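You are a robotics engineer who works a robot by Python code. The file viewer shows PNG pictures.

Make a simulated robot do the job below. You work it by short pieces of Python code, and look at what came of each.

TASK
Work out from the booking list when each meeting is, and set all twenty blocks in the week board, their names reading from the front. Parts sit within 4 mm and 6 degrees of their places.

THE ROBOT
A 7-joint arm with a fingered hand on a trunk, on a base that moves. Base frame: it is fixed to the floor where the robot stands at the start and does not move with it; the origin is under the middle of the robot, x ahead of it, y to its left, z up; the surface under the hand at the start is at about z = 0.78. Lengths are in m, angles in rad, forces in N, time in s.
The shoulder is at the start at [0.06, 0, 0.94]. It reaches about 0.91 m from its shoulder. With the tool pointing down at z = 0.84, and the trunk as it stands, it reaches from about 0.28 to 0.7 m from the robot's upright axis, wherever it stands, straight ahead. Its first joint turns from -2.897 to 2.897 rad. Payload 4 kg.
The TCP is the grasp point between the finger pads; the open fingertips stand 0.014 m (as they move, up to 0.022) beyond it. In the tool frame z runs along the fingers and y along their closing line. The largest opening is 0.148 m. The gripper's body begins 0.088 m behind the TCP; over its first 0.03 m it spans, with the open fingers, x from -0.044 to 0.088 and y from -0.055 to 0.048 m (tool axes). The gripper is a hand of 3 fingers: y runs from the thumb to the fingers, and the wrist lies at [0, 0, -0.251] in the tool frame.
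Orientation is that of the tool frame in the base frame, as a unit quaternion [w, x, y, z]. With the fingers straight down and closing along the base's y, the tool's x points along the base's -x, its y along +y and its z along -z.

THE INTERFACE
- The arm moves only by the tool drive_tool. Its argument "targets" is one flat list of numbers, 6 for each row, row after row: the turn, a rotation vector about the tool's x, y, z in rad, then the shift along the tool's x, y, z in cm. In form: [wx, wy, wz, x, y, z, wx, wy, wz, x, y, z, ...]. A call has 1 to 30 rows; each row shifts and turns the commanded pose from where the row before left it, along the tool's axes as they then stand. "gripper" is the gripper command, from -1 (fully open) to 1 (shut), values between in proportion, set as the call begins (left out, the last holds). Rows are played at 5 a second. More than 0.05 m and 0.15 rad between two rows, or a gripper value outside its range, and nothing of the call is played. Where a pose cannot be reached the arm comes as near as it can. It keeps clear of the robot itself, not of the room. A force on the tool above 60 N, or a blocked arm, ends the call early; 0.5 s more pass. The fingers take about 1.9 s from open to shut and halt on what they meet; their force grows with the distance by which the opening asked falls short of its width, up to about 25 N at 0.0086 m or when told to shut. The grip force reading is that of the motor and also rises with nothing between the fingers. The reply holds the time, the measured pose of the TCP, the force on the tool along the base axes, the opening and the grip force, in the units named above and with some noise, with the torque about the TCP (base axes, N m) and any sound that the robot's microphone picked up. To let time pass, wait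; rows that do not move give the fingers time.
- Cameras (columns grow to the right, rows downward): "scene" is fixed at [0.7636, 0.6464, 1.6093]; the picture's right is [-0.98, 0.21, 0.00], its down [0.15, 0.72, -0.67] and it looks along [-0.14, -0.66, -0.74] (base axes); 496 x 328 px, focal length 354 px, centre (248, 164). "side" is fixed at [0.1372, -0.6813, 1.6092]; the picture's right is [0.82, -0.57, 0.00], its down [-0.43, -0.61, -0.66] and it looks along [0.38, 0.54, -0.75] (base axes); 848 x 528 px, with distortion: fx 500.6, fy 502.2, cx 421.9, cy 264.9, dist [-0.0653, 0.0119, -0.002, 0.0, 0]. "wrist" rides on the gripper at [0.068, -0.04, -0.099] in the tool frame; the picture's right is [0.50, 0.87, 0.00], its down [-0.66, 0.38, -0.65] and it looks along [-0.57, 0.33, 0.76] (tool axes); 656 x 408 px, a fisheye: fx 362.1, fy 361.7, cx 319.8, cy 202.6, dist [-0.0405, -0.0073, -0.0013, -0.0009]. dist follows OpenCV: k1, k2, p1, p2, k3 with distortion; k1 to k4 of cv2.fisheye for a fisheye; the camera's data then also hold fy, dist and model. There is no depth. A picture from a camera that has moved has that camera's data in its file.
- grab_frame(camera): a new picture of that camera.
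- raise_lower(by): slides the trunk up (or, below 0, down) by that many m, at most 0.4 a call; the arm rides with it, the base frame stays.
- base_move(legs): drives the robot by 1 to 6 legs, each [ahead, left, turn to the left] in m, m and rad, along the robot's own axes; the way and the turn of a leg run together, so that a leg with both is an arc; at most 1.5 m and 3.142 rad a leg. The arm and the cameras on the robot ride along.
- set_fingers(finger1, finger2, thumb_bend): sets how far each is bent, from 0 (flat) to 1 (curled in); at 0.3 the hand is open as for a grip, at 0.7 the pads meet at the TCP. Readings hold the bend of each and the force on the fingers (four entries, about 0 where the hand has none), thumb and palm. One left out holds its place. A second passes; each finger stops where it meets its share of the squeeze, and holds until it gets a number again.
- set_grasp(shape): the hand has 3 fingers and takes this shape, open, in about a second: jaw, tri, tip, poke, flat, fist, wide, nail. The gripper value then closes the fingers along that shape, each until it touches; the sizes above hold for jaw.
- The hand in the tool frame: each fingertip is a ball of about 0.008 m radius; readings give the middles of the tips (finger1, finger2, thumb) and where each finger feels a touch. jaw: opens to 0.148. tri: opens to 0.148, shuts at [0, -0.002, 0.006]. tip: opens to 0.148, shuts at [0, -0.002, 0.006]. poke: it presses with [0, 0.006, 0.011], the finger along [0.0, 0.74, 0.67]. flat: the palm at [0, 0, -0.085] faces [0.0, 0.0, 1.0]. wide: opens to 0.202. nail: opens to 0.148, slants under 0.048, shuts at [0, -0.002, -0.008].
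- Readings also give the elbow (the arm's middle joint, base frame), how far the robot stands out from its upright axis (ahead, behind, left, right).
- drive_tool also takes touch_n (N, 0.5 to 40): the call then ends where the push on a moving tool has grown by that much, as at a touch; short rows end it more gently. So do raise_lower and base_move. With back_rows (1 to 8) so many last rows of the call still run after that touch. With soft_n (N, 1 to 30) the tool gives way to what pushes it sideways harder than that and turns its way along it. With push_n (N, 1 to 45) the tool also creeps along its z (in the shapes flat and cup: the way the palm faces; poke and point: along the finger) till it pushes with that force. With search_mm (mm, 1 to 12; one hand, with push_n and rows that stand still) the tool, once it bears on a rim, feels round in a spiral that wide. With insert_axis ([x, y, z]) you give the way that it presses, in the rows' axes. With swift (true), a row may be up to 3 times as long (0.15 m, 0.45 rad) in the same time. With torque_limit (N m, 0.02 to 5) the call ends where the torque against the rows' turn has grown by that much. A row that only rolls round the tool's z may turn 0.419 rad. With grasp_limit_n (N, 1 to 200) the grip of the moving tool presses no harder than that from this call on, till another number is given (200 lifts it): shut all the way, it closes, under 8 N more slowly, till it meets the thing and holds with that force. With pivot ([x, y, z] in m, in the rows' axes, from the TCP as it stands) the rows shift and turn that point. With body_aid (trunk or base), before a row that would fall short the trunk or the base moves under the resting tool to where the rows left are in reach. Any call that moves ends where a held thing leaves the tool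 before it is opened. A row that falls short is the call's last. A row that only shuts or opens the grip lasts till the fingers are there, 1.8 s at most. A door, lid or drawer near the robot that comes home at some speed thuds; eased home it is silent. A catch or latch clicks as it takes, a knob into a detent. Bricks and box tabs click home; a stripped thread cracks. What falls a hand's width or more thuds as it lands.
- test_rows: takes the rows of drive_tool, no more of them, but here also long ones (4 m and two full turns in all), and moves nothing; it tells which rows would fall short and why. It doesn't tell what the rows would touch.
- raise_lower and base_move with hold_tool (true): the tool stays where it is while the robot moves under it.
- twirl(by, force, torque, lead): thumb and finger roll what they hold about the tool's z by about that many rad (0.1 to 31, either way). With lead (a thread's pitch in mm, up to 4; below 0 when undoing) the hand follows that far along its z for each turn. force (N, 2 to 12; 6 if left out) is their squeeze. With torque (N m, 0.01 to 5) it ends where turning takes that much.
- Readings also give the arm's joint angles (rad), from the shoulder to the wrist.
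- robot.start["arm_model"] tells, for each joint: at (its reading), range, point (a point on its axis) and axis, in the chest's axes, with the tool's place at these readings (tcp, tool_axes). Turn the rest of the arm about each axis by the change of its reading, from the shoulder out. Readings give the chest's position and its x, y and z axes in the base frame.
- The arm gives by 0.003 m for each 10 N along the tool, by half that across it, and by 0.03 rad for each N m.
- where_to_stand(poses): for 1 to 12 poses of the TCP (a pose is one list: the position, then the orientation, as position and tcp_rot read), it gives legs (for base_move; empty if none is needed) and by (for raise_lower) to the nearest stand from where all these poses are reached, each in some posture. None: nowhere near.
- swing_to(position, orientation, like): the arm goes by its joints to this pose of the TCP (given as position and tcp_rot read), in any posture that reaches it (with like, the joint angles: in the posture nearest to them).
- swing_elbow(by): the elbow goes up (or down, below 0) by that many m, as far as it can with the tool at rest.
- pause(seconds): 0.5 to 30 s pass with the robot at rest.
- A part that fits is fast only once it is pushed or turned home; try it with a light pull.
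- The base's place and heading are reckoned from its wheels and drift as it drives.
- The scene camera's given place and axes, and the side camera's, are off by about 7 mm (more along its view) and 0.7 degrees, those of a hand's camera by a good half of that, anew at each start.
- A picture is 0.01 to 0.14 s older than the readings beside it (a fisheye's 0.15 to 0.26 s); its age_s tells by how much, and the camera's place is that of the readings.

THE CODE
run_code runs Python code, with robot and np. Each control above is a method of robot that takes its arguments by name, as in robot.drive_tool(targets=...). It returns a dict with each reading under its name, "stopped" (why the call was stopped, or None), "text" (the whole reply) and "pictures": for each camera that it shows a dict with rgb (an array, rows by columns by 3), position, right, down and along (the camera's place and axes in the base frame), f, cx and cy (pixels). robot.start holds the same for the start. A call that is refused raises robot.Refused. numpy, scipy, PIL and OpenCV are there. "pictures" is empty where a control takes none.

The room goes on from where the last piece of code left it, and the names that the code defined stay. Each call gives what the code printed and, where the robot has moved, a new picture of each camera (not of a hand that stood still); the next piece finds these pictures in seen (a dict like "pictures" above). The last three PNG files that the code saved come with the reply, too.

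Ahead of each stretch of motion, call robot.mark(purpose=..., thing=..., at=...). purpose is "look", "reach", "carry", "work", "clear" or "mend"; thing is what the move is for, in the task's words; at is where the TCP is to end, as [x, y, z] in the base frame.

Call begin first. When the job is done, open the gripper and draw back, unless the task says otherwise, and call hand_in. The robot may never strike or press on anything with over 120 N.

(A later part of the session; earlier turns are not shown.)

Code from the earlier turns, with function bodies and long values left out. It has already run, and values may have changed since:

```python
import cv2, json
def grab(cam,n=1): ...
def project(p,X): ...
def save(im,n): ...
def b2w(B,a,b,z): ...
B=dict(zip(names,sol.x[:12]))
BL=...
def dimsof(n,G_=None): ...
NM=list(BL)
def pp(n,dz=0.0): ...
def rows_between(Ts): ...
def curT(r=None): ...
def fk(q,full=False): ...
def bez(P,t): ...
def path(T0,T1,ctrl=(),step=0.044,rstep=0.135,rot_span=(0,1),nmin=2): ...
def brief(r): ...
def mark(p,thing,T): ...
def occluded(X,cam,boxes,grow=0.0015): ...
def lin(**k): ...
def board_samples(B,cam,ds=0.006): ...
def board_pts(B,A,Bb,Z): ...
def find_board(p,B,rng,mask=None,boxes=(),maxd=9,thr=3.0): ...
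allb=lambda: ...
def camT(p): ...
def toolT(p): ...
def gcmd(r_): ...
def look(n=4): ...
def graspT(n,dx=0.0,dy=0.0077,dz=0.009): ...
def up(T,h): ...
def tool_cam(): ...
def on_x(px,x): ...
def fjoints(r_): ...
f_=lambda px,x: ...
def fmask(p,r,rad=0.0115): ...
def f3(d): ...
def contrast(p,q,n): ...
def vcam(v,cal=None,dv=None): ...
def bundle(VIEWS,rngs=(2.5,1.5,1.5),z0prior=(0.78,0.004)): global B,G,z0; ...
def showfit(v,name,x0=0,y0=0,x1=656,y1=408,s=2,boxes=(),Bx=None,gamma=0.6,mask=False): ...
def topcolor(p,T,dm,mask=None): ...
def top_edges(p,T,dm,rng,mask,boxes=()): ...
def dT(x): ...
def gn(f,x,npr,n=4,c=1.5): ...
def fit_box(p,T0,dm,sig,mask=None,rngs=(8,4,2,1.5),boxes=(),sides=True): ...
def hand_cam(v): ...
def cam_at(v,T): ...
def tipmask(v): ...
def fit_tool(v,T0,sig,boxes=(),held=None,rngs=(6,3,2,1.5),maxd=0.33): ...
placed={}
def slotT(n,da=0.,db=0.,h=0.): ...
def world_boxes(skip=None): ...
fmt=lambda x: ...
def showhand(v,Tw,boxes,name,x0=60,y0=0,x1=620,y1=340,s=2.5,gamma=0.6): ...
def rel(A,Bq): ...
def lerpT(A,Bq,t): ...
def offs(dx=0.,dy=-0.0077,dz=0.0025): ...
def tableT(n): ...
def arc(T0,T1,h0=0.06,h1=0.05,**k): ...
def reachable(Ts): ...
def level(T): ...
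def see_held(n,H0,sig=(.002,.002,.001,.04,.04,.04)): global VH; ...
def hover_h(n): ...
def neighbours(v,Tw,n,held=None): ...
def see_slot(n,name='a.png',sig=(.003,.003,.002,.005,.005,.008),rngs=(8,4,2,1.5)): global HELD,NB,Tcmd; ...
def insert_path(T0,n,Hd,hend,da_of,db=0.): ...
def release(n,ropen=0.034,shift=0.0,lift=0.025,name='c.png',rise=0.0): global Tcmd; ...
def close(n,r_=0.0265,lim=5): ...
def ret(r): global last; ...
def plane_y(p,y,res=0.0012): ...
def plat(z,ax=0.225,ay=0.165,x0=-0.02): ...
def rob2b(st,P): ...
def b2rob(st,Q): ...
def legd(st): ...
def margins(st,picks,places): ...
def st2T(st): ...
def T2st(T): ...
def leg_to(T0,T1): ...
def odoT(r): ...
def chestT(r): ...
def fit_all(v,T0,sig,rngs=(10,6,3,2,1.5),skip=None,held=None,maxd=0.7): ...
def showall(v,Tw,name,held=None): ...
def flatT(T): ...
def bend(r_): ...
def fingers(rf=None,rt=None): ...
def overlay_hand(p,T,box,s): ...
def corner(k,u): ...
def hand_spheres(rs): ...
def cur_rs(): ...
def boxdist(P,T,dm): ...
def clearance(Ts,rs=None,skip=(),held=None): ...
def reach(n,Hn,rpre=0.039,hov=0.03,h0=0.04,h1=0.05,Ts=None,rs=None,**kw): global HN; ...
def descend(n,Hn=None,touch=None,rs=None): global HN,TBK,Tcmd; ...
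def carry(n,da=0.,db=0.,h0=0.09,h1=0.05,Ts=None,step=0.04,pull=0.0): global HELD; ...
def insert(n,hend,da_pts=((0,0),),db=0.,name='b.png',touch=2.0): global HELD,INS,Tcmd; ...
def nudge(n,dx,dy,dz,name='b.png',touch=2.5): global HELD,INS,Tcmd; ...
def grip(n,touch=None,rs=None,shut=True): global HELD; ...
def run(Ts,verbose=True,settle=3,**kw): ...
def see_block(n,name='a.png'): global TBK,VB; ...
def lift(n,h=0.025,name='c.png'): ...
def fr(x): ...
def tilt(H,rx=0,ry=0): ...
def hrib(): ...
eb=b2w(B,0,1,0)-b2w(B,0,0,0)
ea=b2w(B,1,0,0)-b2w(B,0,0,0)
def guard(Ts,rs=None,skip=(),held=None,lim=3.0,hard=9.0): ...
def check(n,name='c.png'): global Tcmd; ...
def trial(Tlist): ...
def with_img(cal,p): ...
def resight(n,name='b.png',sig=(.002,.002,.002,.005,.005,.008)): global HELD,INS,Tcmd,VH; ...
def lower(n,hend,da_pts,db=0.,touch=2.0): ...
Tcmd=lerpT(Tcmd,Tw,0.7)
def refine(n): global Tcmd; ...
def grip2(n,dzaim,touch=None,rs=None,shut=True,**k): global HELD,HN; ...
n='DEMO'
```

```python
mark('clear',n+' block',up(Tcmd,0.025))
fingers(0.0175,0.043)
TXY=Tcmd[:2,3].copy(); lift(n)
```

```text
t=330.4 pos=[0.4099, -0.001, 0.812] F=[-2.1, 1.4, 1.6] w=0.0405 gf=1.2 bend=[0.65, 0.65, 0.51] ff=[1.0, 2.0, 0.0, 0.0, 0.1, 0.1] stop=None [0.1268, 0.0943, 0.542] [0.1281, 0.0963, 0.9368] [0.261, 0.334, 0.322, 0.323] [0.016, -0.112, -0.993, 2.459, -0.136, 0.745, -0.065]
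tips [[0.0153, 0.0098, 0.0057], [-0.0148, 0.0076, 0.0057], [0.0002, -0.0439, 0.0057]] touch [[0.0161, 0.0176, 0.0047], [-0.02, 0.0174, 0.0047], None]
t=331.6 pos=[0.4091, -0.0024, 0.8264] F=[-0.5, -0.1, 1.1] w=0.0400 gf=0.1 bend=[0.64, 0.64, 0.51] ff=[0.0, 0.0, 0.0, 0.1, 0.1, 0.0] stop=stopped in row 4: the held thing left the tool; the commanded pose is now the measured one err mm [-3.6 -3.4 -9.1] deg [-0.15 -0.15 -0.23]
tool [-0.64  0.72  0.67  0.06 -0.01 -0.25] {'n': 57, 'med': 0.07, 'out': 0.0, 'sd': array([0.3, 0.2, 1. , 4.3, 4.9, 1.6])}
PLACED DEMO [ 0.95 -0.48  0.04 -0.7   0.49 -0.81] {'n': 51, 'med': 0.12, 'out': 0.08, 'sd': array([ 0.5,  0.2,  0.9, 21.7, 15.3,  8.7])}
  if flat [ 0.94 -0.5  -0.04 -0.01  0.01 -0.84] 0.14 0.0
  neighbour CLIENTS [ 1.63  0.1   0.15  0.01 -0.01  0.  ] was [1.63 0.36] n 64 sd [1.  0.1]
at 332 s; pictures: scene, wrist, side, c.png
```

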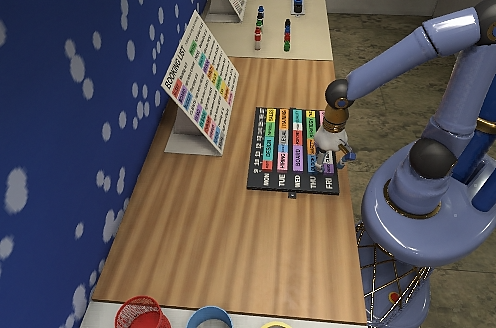

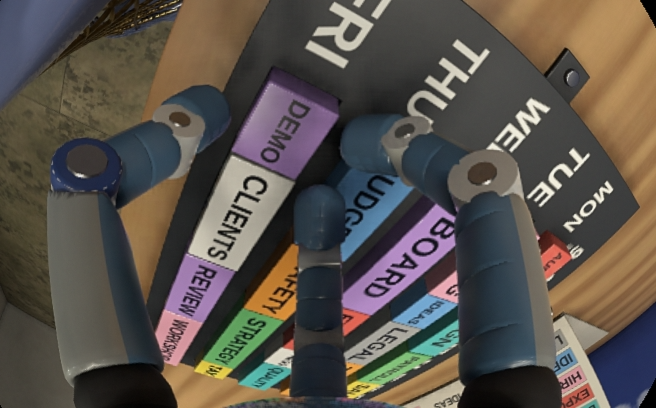

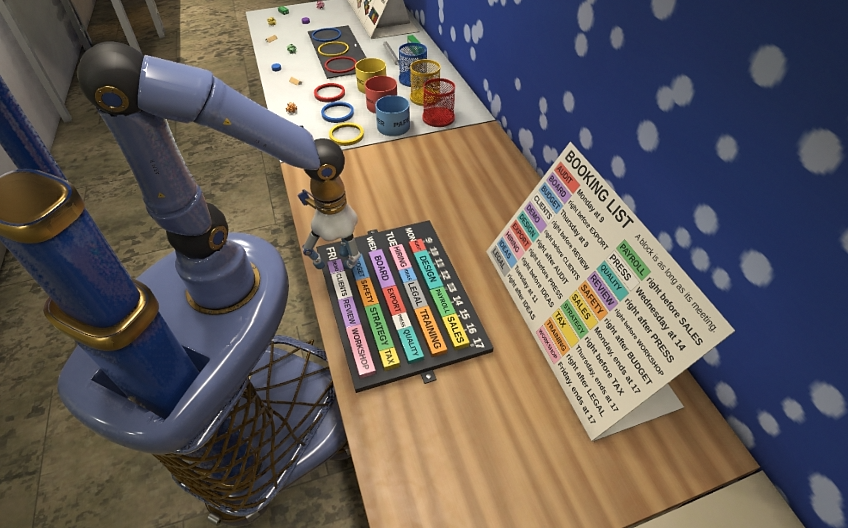

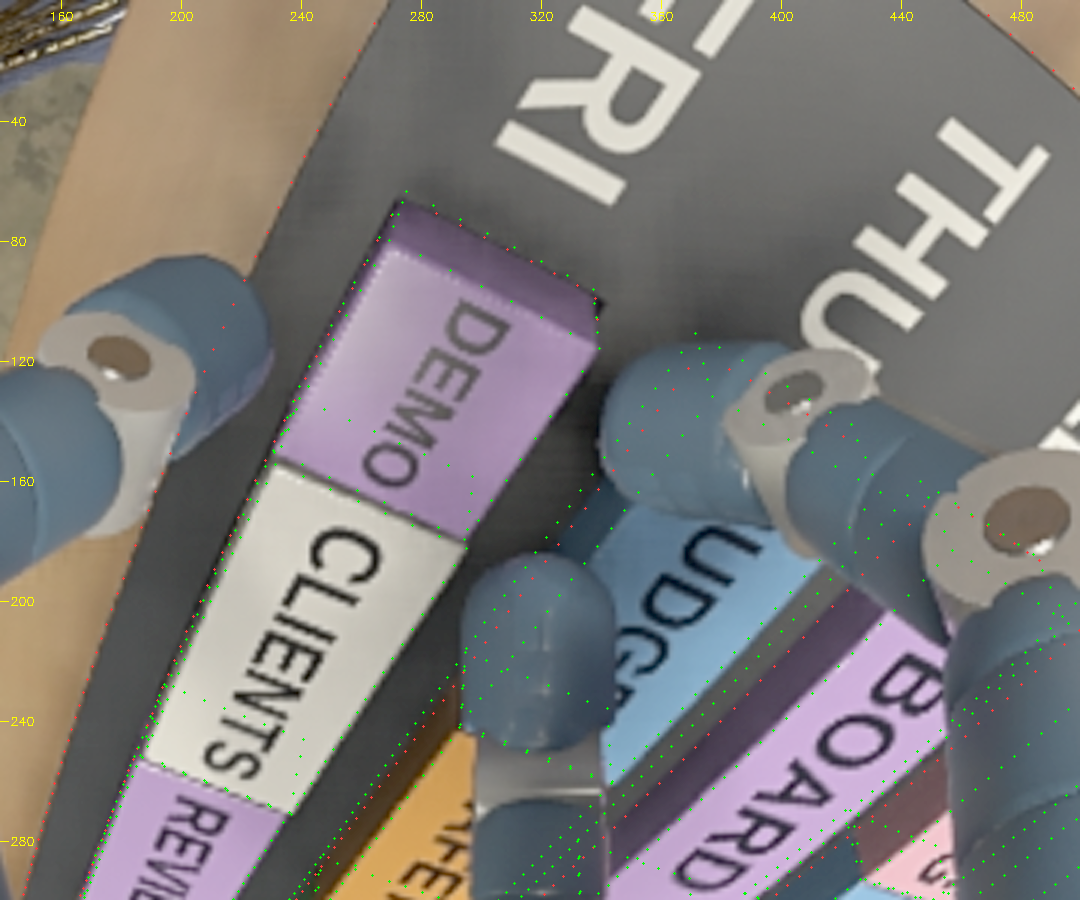

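```python
Tend=Tcmd.copy(); Tend[:3,:3]=(slotT('DEMO')@np.linalg.inv(offs()))[:3,:3]; Tend[:3,3]=b2w(B,-0.06,0.11,0.95)
Ts=path(Tcmd,Tend,ctrl=[Tcmd[:3,3]+[0,0,0.09]],step=0.03)
print(len(Ts),[round(T[2,3],3) for T in Ts]); reachable(Ts)
k=next(i for i,T in enumerate(Ts) if T[2,3]>Tcmd[2,3]+0.02)
print(clearance(Ts[k:],[0.082]*3))
mark('clear','week board',Tend)
r=run(Ts[:k+1],settle=0)
assert not r['stopped']
r=run(Ts[k:],gripper=-1.0)
v=look(8)
Tw,x,info=fit_all(v,Tcmd,[.005,.005,.005,.01,.01,.01]); print(fmt(x),info); Tcmd=Tw
showall(v,Tw,'a.png')
```

```text
10 [0.826, 0.832, 0.849, 0.874, 0.897, 0.915, 0.93, 0.942, 0.948, 0.95]
{'wall': 439.0}
t=332.5 pos=[0.4119, -0.0006, 0.85] F=[-0.5, -0.3, -0.5] w=0.0400 gf=0.1 bend=[0.64, 0.64, 0.51] ff=[0.0, 0.1, 0.1, 0.1, 0.1, 0.0] stop=None err mm [-3.1 -1.8  0.5] deg [-0.02 -0.08 -0.3 ]
t=334.6 pos=[0.5034, 0.0513, 0.9494] F=[-0.2, -0.6, -1.1] w=0.1480 gf=0.1 bend=[0.3, 0.3, 0.3] ff=[0.0, 0.0, 0.0, 0.0, 0.0, 0.0] stop=None err mm [-3.1 -1.7 -0.6] deg [-0.25 -0.05 -0.14]
[ 1.33 -0.2   0.02  0.01 -0.02 -0.07] {'n': 1823, 'med': 0.15, 'out': 0.0, 'sd': array([0.3, 0.4, 0.3, 2. , 1.4, 0.9])}
at 335 s; pictures: scene, wrist, side, a.png
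```

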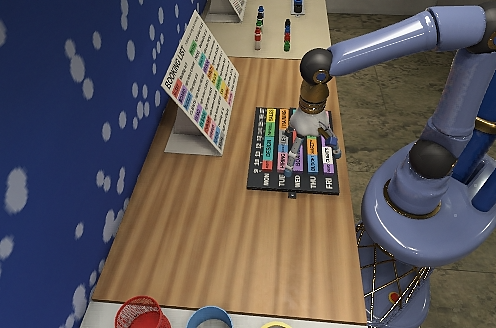

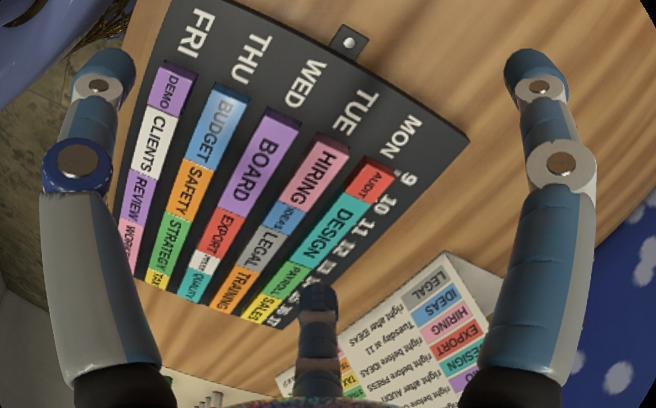

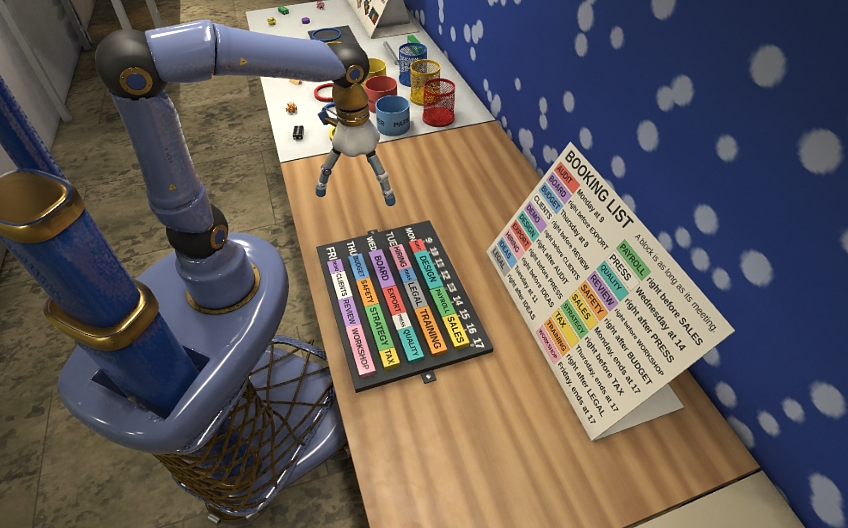

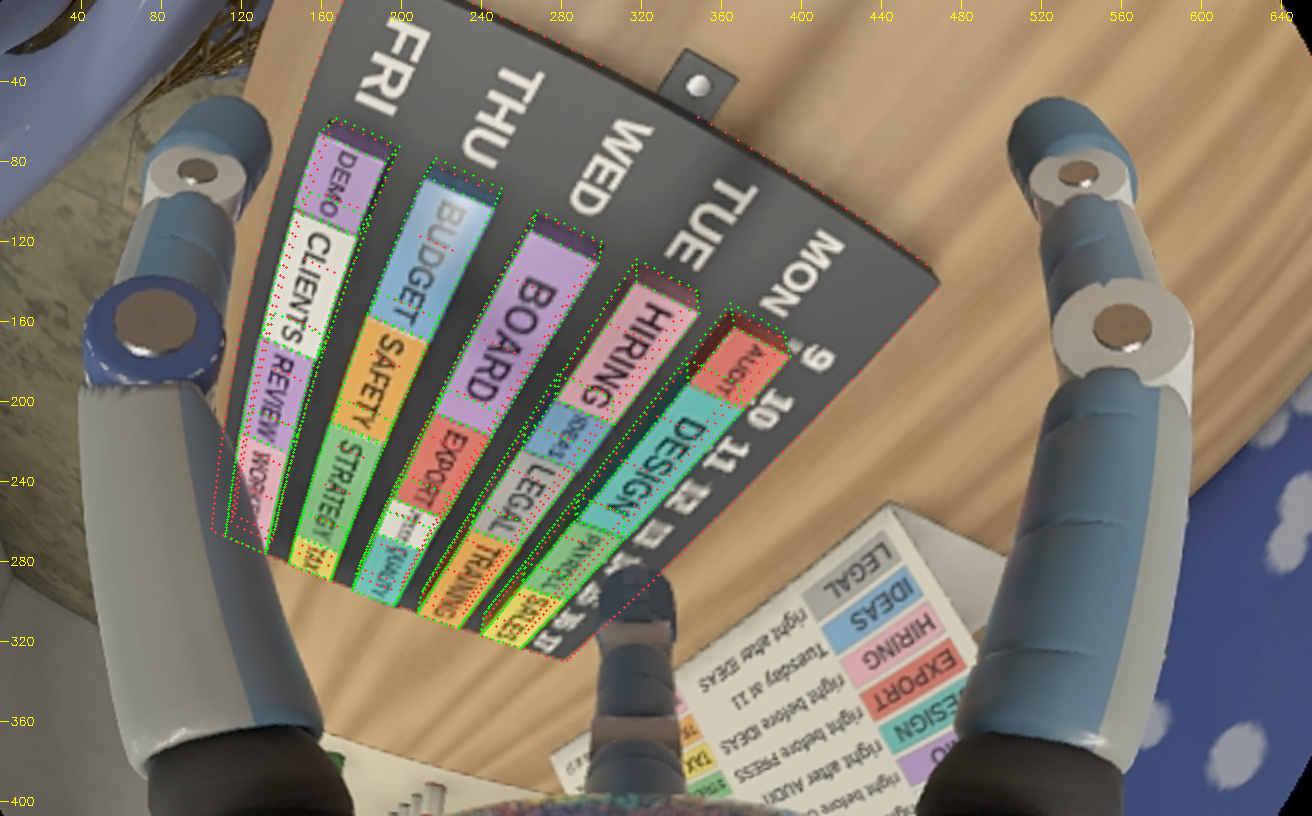

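```python
p=cam_at(v,Tcmd); ztop=slotT('DEMO')[2,3]
def rect(p,z,s=3000,a0=-0.07,a1=0.32,b0=-0.045,b1=0.235):
    A_,B_=np.meshgrid(np.arange(a0,a1,1/s),np.arange(b0,b1,1/s)); O=b2w(B,0,0,z)
    X=O+A_[...,None]*ea+B_[...,None]*eb; uv=project(p,X.reshape(-1,3)).reshape(*A_.shape,2).astype(np.float32)
    im=cv2.remap(np.ascontiguousarray(p['rgb']),uv[...,0],uv[...,1],cv2.INTER_CUBIC)
    for h in range(9):
        x=int((0.0004+0.036*h-a0)*s)
        for r_ in range(5): y=int((r_*B['p']-b0)*s); cv2.line(im,(x,y-14),(x,y-3),(255,255,0),1)
    return im
save(rect(p,ztop),'a.png')
m=fmask(v['p'],v['r'])
for k in sorted(NM,key=lambda k:(BL[k][1],BL[k][2])):
    try:
        Tb,x,info=fit_box(p,placed[k],dimsof(k),[.001,.001,.002,.02,.02,.02],m,sides=False,rngs=(3,2,1.5))
        print(k.ljust(9),BL[k][:3],'recorded',rel(slotT(k),placed[k])[[0,1,5]],'now',rel(slotT(k),Tb),info['n'])
    except Exception as e: print(k,e)
pd_=grab('side',8)
src=np.float32([[571,142],[735,329],[593,440],[486,252]]); Hh=cv2.getPerspectiveTransform(src,np.float32([[20,20],[1180,20],[1180,780],[20,780]]))
save(cv2.warpPerspective(pd_['rgb'],Hh,(1200,800),flags=cv2.INTER_CUBIC),'b.png')
s0=robot.start['pictures']['side']['rgb']; save(np.vstack([s0,pd_['rgb']]),'c.png')
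```

```text
AUDIT     (1, 0, 9) recorded [-0.58  0.42  0.09] now [-0.51  0.35  0.47 -0.05 -0.26  0.18] 61
DESIGN    (3, 0, 10) recorded [-1.28  0.21 -0.05] now [-1.27  0.43  0.13 -0.01  0.45  0.28] 132
PAYROLL   (2, 0, 13) recorded [-0.08 -0.15  0.24] now [ 0.27 -0.61  0.65 -0.15  0.04  0.07] 74
SALES     (2, 0, 15) recorded [-0.05 -0.33 -0.22] now [ 0.01 -0.65  0.19  0.11  0.05 -0.38] 92
HIRING    (2, 1, 9) recorded [ 1.33  0.57 -0.02] now [ 1.5   0.49 -0.05 -0.14  0.43  0.06] 98
IDEAS     (1, 1, 11) recorded [ 1.15 -0.48 -0.12] now [ 0.66  0.37 -0.19  0.06 -0.19  0.11] 58
LEGAL     (2, 1, 12) recorded [ 0.5 -0.5 -0. ] now [ 0.96 -0.72  0.94 -0.3   0.53  0.18] 98
TRAINING  (3, 1, 14) recorded [ 0.65 -0.25 -0.05] now [ 0.61  0.07  0.25 -0.27  0.03 -0.21] 134
BOARD     (3, 2, 9) recorded [ 1.39  0.12 -0.03] now [ 1.72 -0.32 -0.17 -0.22  0.3  -0.01] 134
EXPORT    (2, 2, 12) recorded [1.28 0.34 0.1 ] now [ 1.19 -0.07  0.03 -0.08 -1.09 -0.04] 98
PRESS     (1, 2, 14) recorded [ 1.17 -0.55  0.14] now [ 1.23 -0.88  0.28  0.14  0.16  0.17] 56
QUALITY   (2, 2, 15) recorded [ 0.77 -0.51  0.03] now [ 0.61 -0.05  0.01  0.11 -0.07  0.06] 98
BUDGET    (2, 3, 9) recorded [-0.52 -0.37  0.09] now [ 0.31  0.26  0.06 -0.23 -0.23  0.14] 95
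SAFETY    (2, 3, 11) recorded [-0.62  0.29  0.55] now [-0.46  0.07  0.33  0.04 -0.18  0.34] 98
STRATEGY  (3, 3, 13) recorded [ 0.21  0.21 -0.39] now [ 0.12  0.1  -0.52  0.15 -0.25  0.06] 134
TAX       (1, 3, 16) recorded [-0.55 -0.04  0.63] now [-0.54  0.   -0.1   0.19 -0.33  0.06] 43
DEMO      (1, 4, 9) recorded [ 0.94 -0.5  -0.84] now [ 1.09 -0.7  -0.65 -0.12  0.72 -0.68] 53
CLIENTS   (2, 4, 10) recorded [1.63 0.1  0.  ] now [ 1.79  0.07 -0.32 -0.06  0.56 -0.03] 98
REVIEW    (2, 4, 12) recorded [ 0.6 -0.4 -0. ] now [ 0.6  -0.52  0.29  0.26 -0.96  0.17] 71
WORKSHOP  (3, 4, 14) recorded [-0.07 -0.58  0.01] now [ 0.05 -0.67  0.7   0.04  0.17 -0.11] 27
at 335 s; pictures: a.png, b.png, c.png
```

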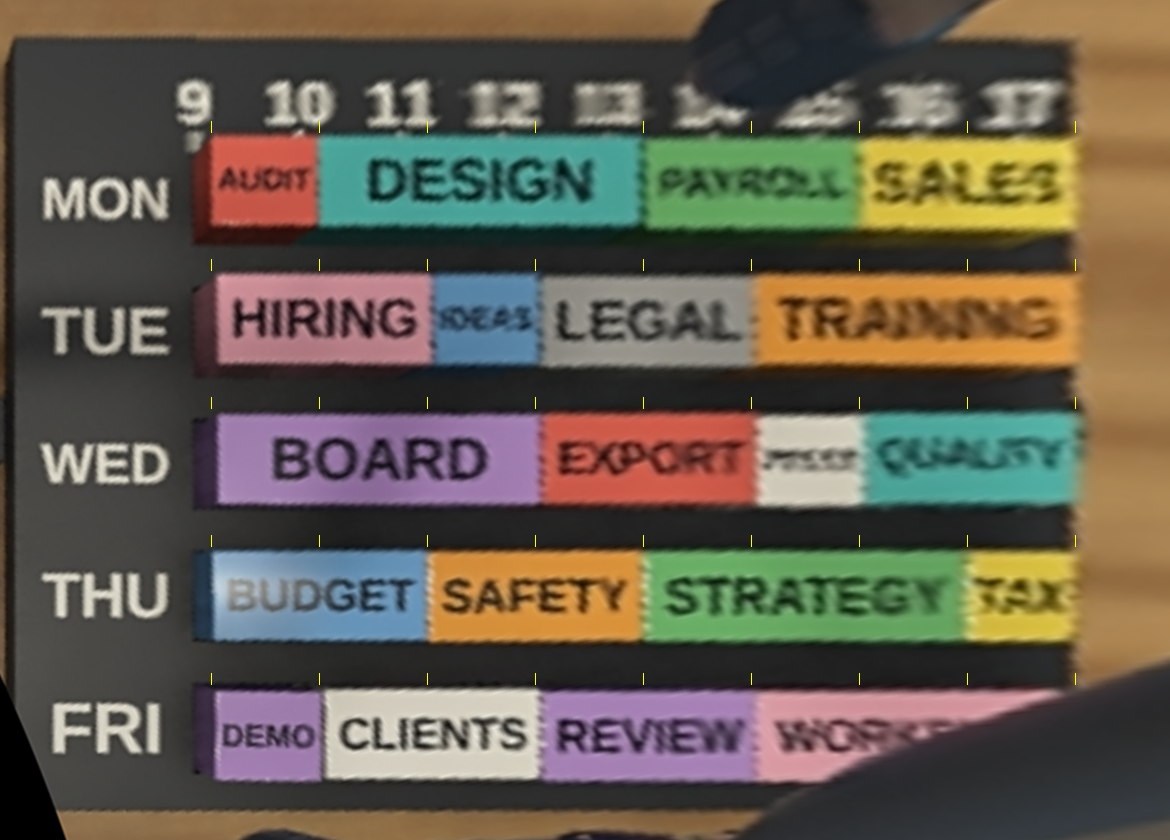

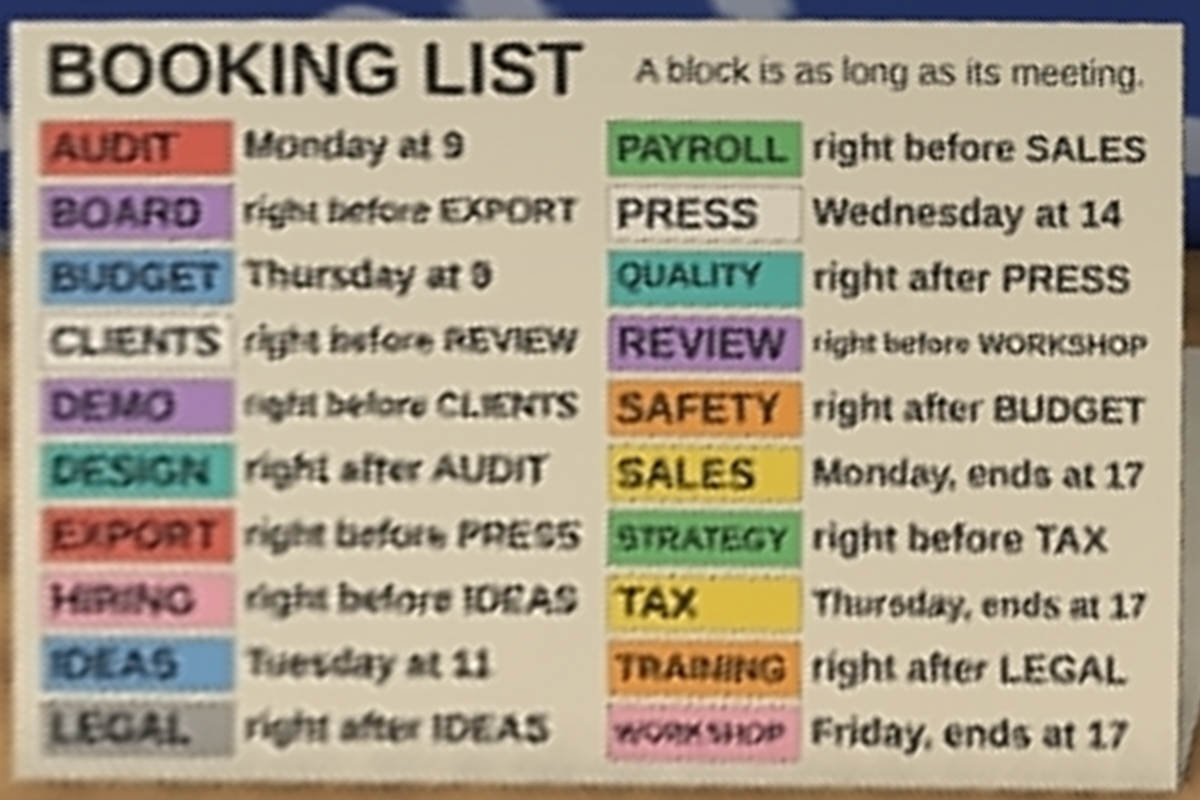

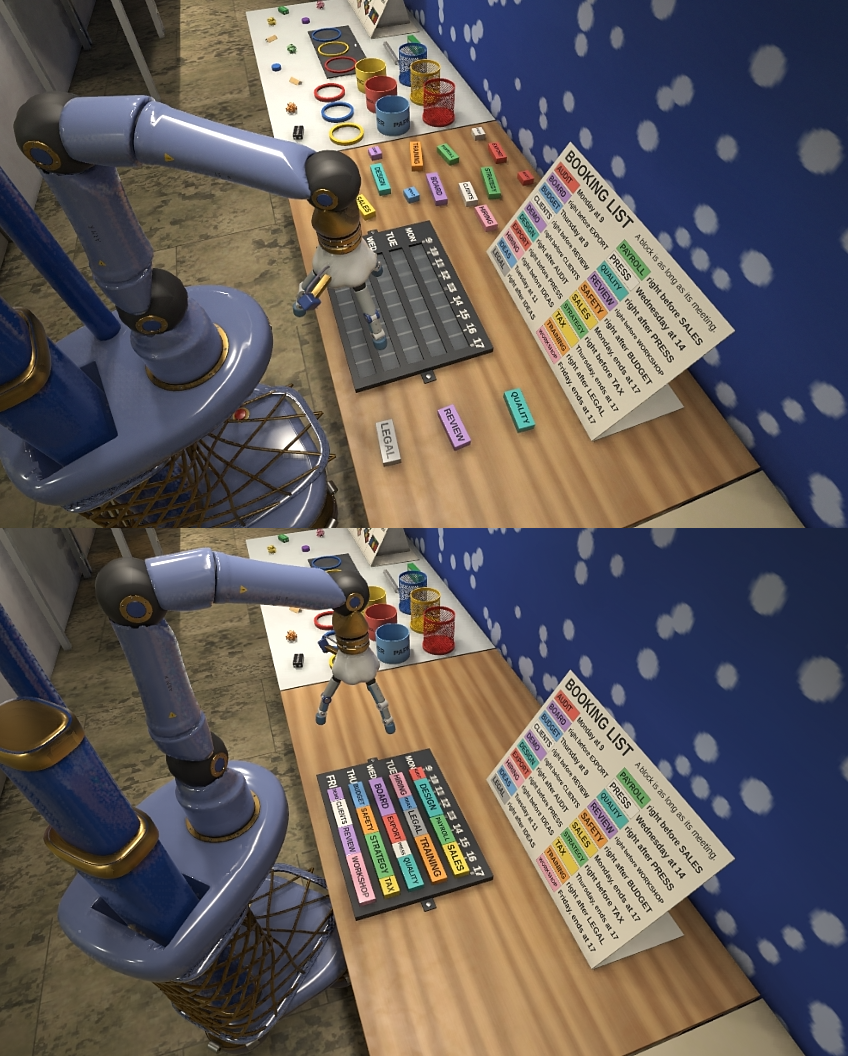

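Request:
hand_in()

```text
Handed in.
```

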